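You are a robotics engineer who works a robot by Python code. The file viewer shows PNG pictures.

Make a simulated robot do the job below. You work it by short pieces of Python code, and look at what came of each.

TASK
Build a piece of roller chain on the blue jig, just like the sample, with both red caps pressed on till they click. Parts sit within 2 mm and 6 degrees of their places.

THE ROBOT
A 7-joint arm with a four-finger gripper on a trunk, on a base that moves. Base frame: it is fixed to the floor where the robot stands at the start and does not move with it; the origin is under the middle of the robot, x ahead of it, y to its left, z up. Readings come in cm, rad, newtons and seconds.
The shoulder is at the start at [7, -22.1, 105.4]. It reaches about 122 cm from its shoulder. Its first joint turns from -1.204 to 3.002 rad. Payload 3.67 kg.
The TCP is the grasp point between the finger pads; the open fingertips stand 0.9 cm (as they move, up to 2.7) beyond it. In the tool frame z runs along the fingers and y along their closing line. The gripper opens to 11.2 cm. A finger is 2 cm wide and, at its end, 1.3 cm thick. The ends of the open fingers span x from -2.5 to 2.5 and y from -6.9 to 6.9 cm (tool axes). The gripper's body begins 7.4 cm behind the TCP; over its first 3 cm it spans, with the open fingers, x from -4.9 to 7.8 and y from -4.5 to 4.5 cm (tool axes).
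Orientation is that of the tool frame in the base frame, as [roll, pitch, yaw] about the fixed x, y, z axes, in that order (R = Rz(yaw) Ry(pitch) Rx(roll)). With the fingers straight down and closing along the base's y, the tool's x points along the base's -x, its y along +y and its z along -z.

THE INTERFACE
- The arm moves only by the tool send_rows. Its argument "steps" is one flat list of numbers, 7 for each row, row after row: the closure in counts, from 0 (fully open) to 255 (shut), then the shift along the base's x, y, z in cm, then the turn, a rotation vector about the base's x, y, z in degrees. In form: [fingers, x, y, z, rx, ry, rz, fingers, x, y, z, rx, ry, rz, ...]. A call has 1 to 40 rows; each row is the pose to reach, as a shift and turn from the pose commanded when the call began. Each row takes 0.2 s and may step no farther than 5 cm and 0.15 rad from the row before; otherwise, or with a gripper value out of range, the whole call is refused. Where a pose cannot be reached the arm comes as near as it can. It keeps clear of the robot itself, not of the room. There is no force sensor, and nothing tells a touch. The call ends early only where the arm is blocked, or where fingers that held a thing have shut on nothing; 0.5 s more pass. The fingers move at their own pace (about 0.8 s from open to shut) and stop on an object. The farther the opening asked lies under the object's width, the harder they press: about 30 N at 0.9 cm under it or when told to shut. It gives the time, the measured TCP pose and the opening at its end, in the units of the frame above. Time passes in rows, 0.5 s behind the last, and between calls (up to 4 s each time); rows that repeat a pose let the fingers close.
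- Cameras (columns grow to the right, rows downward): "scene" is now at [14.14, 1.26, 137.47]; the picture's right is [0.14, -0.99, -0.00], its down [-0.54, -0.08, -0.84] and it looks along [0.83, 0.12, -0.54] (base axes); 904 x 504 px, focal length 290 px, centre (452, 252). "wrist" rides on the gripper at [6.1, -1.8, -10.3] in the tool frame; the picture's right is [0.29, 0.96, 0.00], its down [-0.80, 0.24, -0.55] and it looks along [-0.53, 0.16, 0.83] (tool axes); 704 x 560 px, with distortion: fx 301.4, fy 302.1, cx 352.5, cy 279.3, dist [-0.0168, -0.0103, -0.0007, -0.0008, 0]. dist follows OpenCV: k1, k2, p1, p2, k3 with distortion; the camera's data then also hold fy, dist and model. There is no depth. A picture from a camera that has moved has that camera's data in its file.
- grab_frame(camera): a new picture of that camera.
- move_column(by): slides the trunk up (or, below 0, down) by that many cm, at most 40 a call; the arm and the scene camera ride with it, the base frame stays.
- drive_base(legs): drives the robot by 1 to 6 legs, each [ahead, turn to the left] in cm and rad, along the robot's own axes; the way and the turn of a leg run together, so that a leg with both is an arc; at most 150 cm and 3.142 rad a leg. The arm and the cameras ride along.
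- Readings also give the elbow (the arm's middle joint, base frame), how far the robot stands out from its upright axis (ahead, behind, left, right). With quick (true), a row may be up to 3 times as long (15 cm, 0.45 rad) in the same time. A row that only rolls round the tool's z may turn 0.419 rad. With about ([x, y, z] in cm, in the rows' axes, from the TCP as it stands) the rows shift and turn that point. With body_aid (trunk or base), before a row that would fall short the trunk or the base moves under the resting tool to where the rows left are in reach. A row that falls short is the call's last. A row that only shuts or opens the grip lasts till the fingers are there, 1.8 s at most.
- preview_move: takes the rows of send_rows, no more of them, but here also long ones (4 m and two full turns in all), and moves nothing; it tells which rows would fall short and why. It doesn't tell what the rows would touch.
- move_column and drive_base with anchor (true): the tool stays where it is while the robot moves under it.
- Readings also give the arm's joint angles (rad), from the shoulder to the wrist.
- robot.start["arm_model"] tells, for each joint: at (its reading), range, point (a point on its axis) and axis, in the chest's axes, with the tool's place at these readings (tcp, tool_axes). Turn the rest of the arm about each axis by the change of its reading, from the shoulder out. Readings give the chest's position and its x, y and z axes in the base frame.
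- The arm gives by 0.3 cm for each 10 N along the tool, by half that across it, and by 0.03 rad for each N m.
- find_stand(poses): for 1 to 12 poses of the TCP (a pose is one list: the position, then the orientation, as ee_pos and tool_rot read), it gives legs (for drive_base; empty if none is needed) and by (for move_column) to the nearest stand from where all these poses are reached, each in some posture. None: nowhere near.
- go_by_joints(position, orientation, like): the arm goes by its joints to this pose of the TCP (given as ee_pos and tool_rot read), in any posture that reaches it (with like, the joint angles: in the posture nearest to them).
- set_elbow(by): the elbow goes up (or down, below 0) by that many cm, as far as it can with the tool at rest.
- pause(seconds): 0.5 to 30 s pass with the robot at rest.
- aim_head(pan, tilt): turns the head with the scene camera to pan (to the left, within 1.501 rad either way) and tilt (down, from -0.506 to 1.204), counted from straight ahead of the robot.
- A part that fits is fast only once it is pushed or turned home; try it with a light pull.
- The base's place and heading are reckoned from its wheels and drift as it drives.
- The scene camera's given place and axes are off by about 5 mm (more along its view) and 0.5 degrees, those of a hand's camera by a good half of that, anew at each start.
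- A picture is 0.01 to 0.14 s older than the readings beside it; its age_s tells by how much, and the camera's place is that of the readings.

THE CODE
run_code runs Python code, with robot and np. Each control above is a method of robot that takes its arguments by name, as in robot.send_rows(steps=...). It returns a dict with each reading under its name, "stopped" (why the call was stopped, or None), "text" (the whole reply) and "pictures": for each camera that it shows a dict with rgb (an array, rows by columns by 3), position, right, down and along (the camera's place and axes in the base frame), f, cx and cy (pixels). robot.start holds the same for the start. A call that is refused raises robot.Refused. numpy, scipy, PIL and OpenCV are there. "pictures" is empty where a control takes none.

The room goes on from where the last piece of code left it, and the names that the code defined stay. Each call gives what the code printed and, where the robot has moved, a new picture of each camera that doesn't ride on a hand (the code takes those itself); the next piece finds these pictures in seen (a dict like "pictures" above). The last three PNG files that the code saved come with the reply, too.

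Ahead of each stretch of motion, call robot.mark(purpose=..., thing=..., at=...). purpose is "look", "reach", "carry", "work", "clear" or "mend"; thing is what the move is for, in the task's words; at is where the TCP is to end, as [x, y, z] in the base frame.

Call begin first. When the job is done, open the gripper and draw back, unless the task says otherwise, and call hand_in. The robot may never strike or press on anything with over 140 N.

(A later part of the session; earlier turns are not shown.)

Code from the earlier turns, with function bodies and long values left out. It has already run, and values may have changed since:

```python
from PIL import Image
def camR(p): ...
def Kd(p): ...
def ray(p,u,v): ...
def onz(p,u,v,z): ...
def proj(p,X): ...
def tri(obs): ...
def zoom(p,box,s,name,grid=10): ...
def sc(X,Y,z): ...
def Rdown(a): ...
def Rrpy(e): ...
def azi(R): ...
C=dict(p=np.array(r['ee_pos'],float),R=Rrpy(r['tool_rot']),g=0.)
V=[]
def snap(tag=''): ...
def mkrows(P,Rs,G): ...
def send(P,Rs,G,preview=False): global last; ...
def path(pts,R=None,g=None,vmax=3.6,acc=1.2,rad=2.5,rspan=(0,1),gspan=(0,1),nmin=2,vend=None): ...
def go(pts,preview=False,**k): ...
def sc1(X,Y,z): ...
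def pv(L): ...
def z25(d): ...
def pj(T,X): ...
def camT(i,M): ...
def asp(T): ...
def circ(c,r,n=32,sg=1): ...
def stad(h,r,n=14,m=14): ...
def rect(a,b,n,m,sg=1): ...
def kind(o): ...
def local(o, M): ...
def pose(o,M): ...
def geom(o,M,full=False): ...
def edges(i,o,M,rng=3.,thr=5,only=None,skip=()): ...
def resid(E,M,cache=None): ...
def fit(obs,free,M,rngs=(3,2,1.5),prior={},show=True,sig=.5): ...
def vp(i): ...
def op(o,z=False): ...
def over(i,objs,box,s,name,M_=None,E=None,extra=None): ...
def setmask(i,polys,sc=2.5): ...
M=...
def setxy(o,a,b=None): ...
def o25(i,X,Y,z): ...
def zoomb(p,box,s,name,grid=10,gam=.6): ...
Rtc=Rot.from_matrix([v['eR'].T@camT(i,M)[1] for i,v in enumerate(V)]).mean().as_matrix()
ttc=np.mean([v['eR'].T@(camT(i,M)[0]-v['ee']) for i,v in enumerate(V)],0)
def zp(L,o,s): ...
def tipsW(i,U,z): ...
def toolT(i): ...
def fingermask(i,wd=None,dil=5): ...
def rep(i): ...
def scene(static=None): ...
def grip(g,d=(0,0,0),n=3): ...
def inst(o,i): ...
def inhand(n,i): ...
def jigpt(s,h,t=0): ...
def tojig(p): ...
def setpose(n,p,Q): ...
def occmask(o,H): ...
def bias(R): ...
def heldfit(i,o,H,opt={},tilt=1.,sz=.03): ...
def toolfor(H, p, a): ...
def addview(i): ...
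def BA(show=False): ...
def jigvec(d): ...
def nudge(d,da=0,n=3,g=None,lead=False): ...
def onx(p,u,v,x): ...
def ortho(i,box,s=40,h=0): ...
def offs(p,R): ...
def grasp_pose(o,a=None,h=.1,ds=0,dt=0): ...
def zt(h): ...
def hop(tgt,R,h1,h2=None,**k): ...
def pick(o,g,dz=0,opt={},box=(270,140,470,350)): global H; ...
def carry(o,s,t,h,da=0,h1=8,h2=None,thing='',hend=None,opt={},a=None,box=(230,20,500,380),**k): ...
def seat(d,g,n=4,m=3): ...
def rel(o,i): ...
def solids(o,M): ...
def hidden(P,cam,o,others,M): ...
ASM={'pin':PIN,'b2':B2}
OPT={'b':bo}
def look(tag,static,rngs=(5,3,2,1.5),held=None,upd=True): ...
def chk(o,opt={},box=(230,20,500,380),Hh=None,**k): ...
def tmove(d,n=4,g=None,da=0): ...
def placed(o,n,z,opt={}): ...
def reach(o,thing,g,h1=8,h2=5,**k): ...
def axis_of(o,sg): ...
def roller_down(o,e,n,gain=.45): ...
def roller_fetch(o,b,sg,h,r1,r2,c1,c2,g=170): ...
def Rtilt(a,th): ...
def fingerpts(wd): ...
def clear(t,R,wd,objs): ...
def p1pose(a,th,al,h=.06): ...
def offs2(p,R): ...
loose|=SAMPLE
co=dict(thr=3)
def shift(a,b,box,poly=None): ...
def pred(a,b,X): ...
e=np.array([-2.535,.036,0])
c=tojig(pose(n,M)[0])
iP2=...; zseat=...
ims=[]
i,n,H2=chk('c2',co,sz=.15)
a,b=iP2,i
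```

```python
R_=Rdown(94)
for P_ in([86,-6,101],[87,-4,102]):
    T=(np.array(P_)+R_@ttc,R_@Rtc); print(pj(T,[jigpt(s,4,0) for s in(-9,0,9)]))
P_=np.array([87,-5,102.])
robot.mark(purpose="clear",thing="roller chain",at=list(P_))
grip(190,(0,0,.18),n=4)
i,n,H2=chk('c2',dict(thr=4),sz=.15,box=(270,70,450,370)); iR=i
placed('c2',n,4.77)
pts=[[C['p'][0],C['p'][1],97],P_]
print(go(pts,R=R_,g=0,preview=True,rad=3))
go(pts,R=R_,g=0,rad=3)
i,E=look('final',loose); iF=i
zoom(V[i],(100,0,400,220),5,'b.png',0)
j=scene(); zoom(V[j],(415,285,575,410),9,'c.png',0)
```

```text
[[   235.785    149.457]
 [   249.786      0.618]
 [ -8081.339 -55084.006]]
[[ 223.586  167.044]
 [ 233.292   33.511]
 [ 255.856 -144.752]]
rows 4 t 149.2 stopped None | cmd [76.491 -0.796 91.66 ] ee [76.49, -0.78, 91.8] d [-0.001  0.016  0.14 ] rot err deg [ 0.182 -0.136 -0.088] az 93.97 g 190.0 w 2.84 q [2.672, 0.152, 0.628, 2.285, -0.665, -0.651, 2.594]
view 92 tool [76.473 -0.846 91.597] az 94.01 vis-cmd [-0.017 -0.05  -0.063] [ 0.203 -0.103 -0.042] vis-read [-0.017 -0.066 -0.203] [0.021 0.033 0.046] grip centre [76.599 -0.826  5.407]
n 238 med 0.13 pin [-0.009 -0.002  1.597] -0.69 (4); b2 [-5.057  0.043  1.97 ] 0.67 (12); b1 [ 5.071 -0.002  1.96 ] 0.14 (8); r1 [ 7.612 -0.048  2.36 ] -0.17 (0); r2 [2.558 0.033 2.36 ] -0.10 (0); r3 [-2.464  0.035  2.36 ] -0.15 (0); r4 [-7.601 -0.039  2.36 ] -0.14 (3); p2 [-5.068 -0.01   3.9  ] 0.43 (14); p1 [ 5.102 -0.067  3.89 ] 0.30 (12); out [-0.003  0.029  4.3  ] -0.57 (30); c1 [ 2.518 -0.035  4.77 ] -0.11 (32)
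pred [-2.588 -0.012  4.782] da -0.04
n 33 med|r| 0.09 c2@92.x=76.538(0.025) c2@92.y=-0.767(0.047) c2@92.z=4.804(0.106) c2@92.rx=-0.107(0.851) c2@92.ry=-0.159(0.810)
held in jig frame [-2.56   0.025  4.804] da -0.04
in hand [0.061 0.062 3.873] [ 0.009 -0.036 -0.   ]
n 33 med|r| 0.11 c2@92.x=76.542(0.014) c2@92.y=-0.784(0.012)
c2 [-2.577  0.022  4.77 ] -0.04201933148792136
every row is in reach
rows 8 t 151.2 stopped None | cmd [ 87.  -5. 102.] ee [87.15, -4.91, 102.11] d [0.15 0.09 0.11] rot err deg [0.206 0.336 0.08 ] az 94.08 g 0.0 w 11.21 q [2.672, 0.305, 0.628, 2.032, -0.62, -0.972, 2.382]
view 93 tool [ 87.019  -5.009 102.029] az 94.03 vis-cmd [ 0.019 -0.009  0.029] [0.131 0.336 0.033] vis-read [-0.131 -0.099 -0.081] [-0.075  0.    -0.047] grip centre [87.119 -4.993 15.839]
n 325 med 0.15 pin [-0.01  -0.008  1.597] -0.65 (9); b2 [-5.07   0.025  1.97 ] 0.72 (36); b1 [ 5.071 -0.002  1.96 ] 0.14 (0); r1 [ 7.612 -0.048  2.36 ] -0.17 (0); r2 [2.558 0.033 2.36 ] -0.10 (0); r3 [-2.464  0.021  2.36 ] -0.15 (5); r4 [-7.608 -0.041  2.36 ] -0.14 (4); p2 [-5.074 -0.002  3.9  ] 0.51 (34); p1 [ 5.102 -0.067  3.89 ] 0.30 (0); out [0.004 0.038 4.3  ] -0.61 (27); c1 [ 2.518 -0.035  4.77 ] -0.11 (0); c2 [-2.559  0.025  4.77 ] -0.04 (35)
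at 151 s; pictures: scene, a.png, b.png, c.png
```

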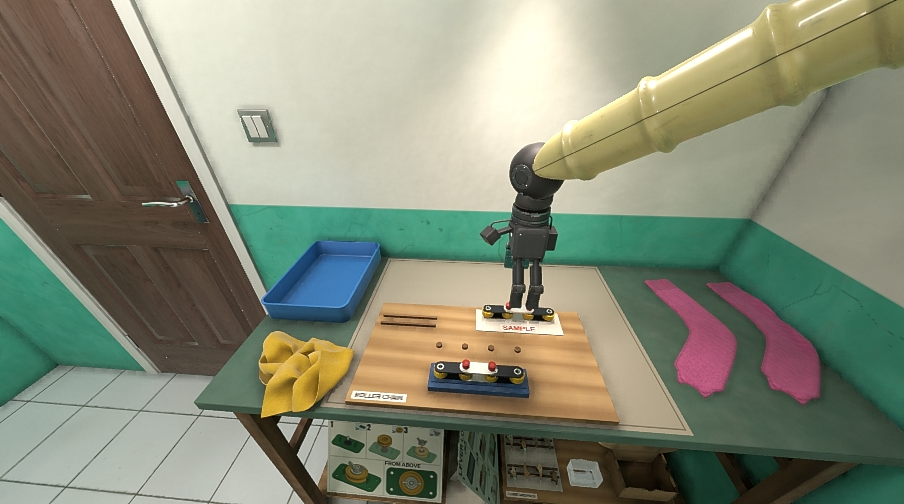

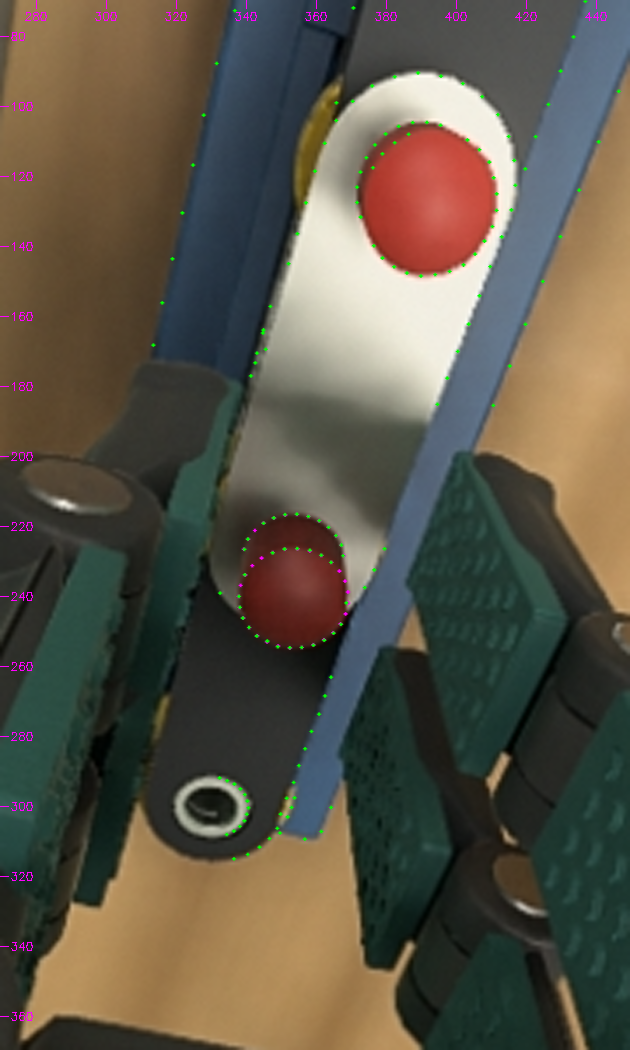

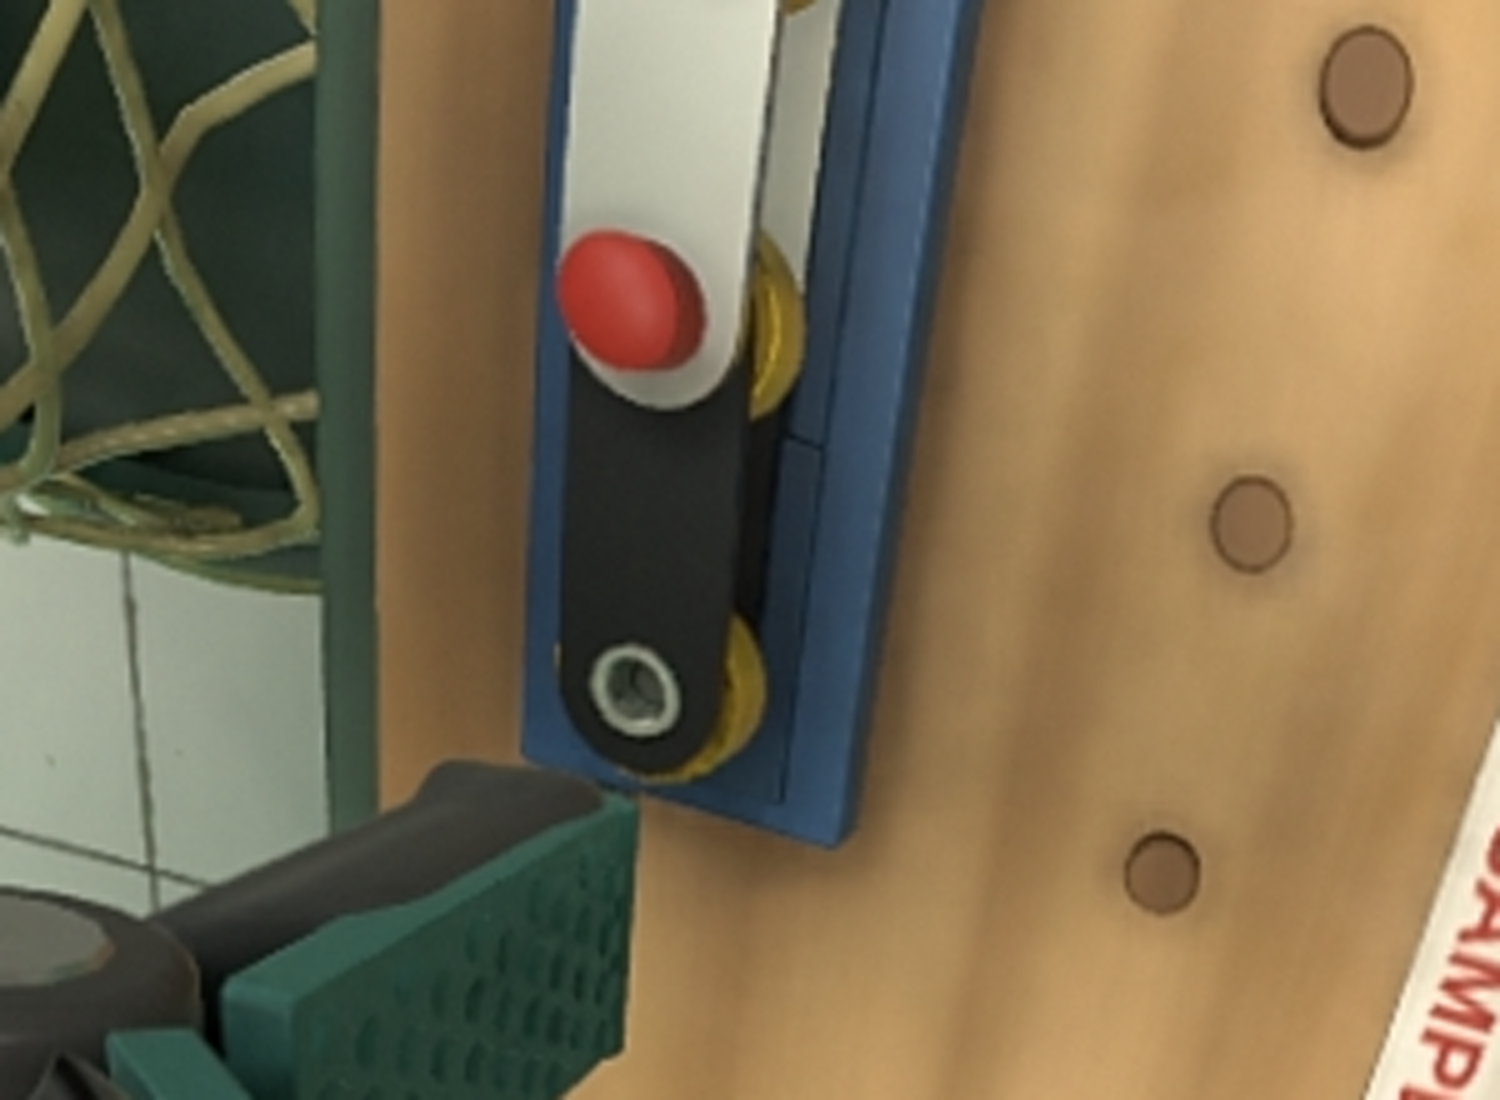

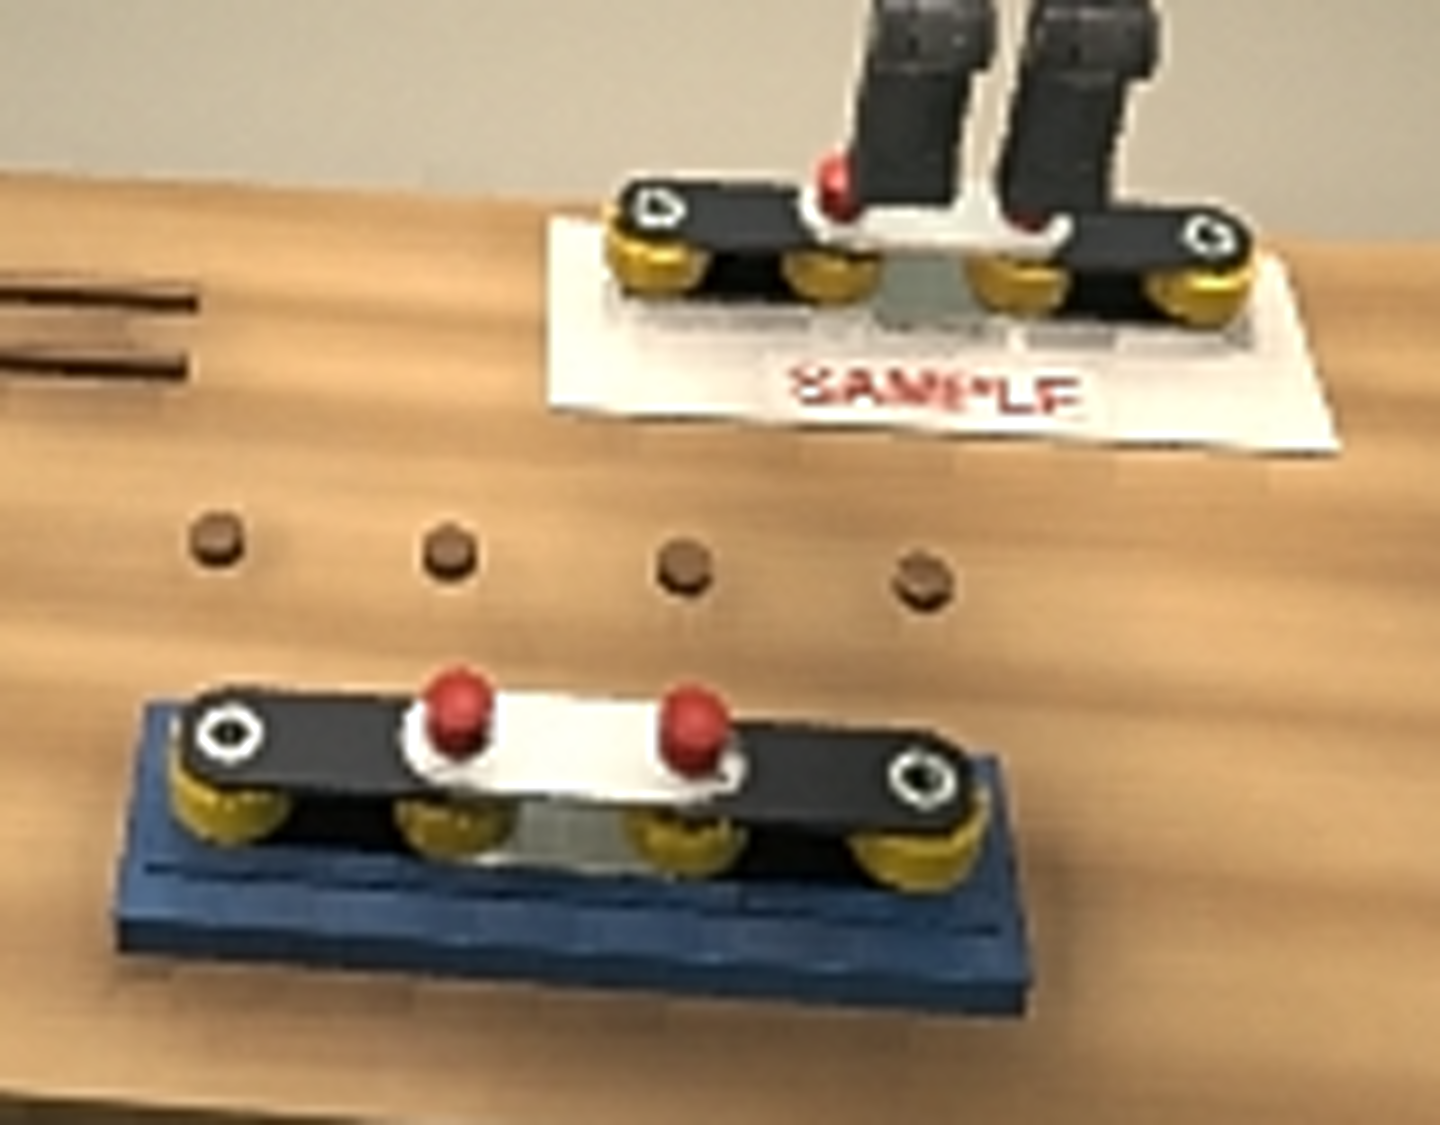

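```python
F={o:inst(n_,999) for o,n_ in ASM.items()}
for jj in(iR,iF,j): V[jj]['all']=list(F.values())+list(loose); V[jj].pop('occ',None)
fit([(j,o) for o in('jig','k1','k2','k3','k4')],vp(j),M,rngs=(1.5,1.2),prior={k:(M[k],.03) for k in vp(j)})
top=['c1','c2','out','p1','p2']
ob=[(jj,F[o],OPT.get(kind(o),{})) for jj in(iR,iF,j) for o in top]
fr=sum([op(F[o],1) for o in top],[])+[F[o]+'.ry' for o in('out','p1','p2')]
E=fit(ob,fr,M,rngs=(2,1.5,1.2),show=False)
for o in F: print(o,tojig(pose(F[o],M)[0]),'yaw %.2f'%(M[F[o]+'.a']-M['jig.a']),'pitch %.2f'%M.get(F[o]+'.ry',0))
over(j,[F[o] for o in top],(420,350,540,405),13,'a.png')
```

```text
n 147 med|r| 0.13 v94_0=-0.412(0.026) v94_1=0.105(0.025) v94_2=0.575(0.028) v94_3=0.251(0.026) v94_4=0.353(0.022) v94_5=0.200(0.027)
pin [-0.01  -0.008  1.597] yaw -0.65 pitch 0.00
b2 [-5.07   0.025  1.97 ] yaw 0.72 pitch 0.00
b1 [ 5.071 -0.002  1.96 ] yaw 0.14 pitch 0.00
r1 [ 7.612 -0.048  2.36 ] yaw -0.17 pitch 0.00
r2 [2.558 0.033 2.36 ] yaw -0.10 pitch 0.00
r3 [-2.464  0.021  2.36 ] yaw -0.15 pitch 0.00
r4 [-7.608 -0.041  2.36 ] yaw -0.14 pitch 0.00
p2 [-5.072  0.     3.912] yaw 0.70 pitch 0.09
p1 [ 5.092 -0.088  3.821] yaw 0.06 pitch 0.25
out [0.007 0.034 4.326] yaw -0.57 pitch -0.29
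c1 [ 2.523 -0.031  4.808] yaw -0.11 pitch 0.00
c2 [-2.558  0.02   4.804] yaw -0.04 pitch 0.00
at 151 s; pictures: a.png
```

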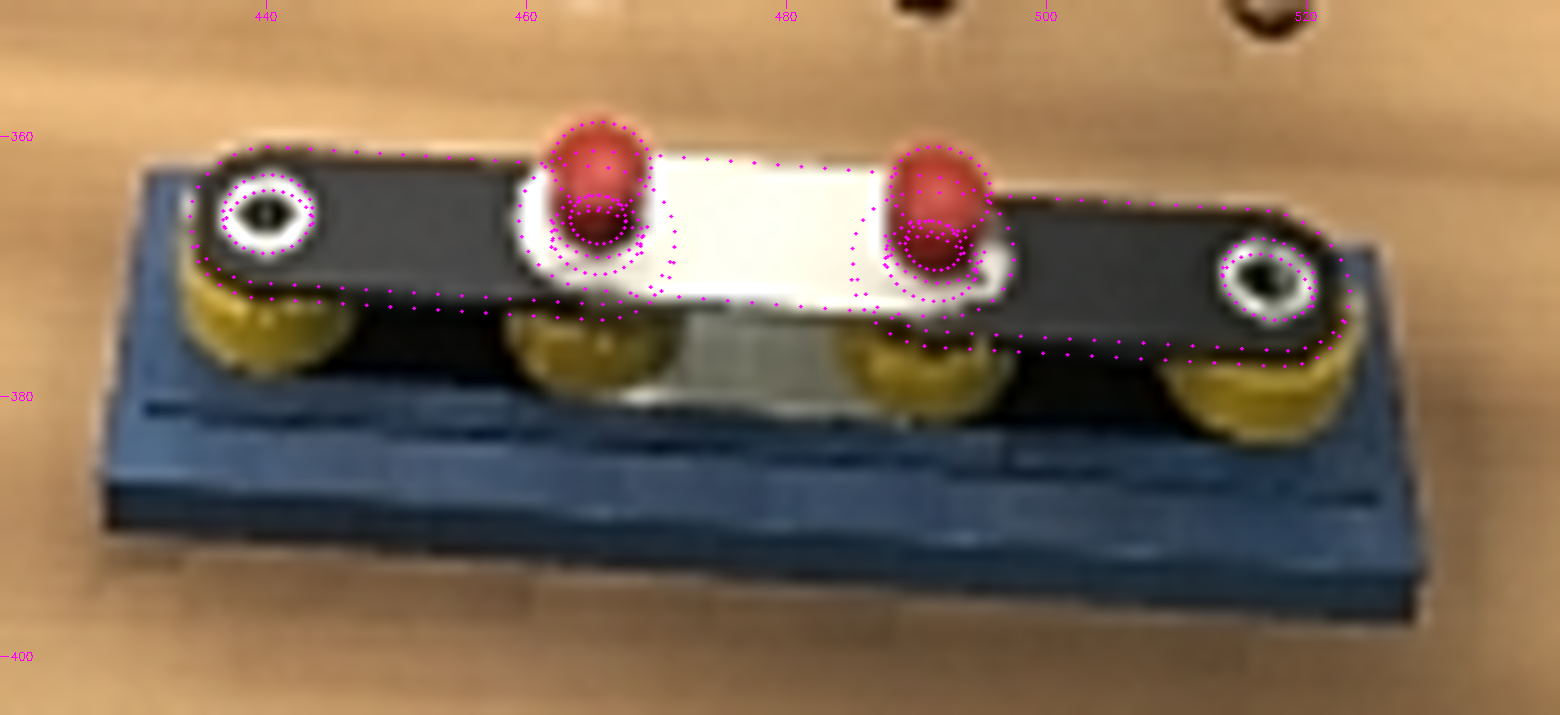

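Request:
hand_in()

```text
Handed in.
```

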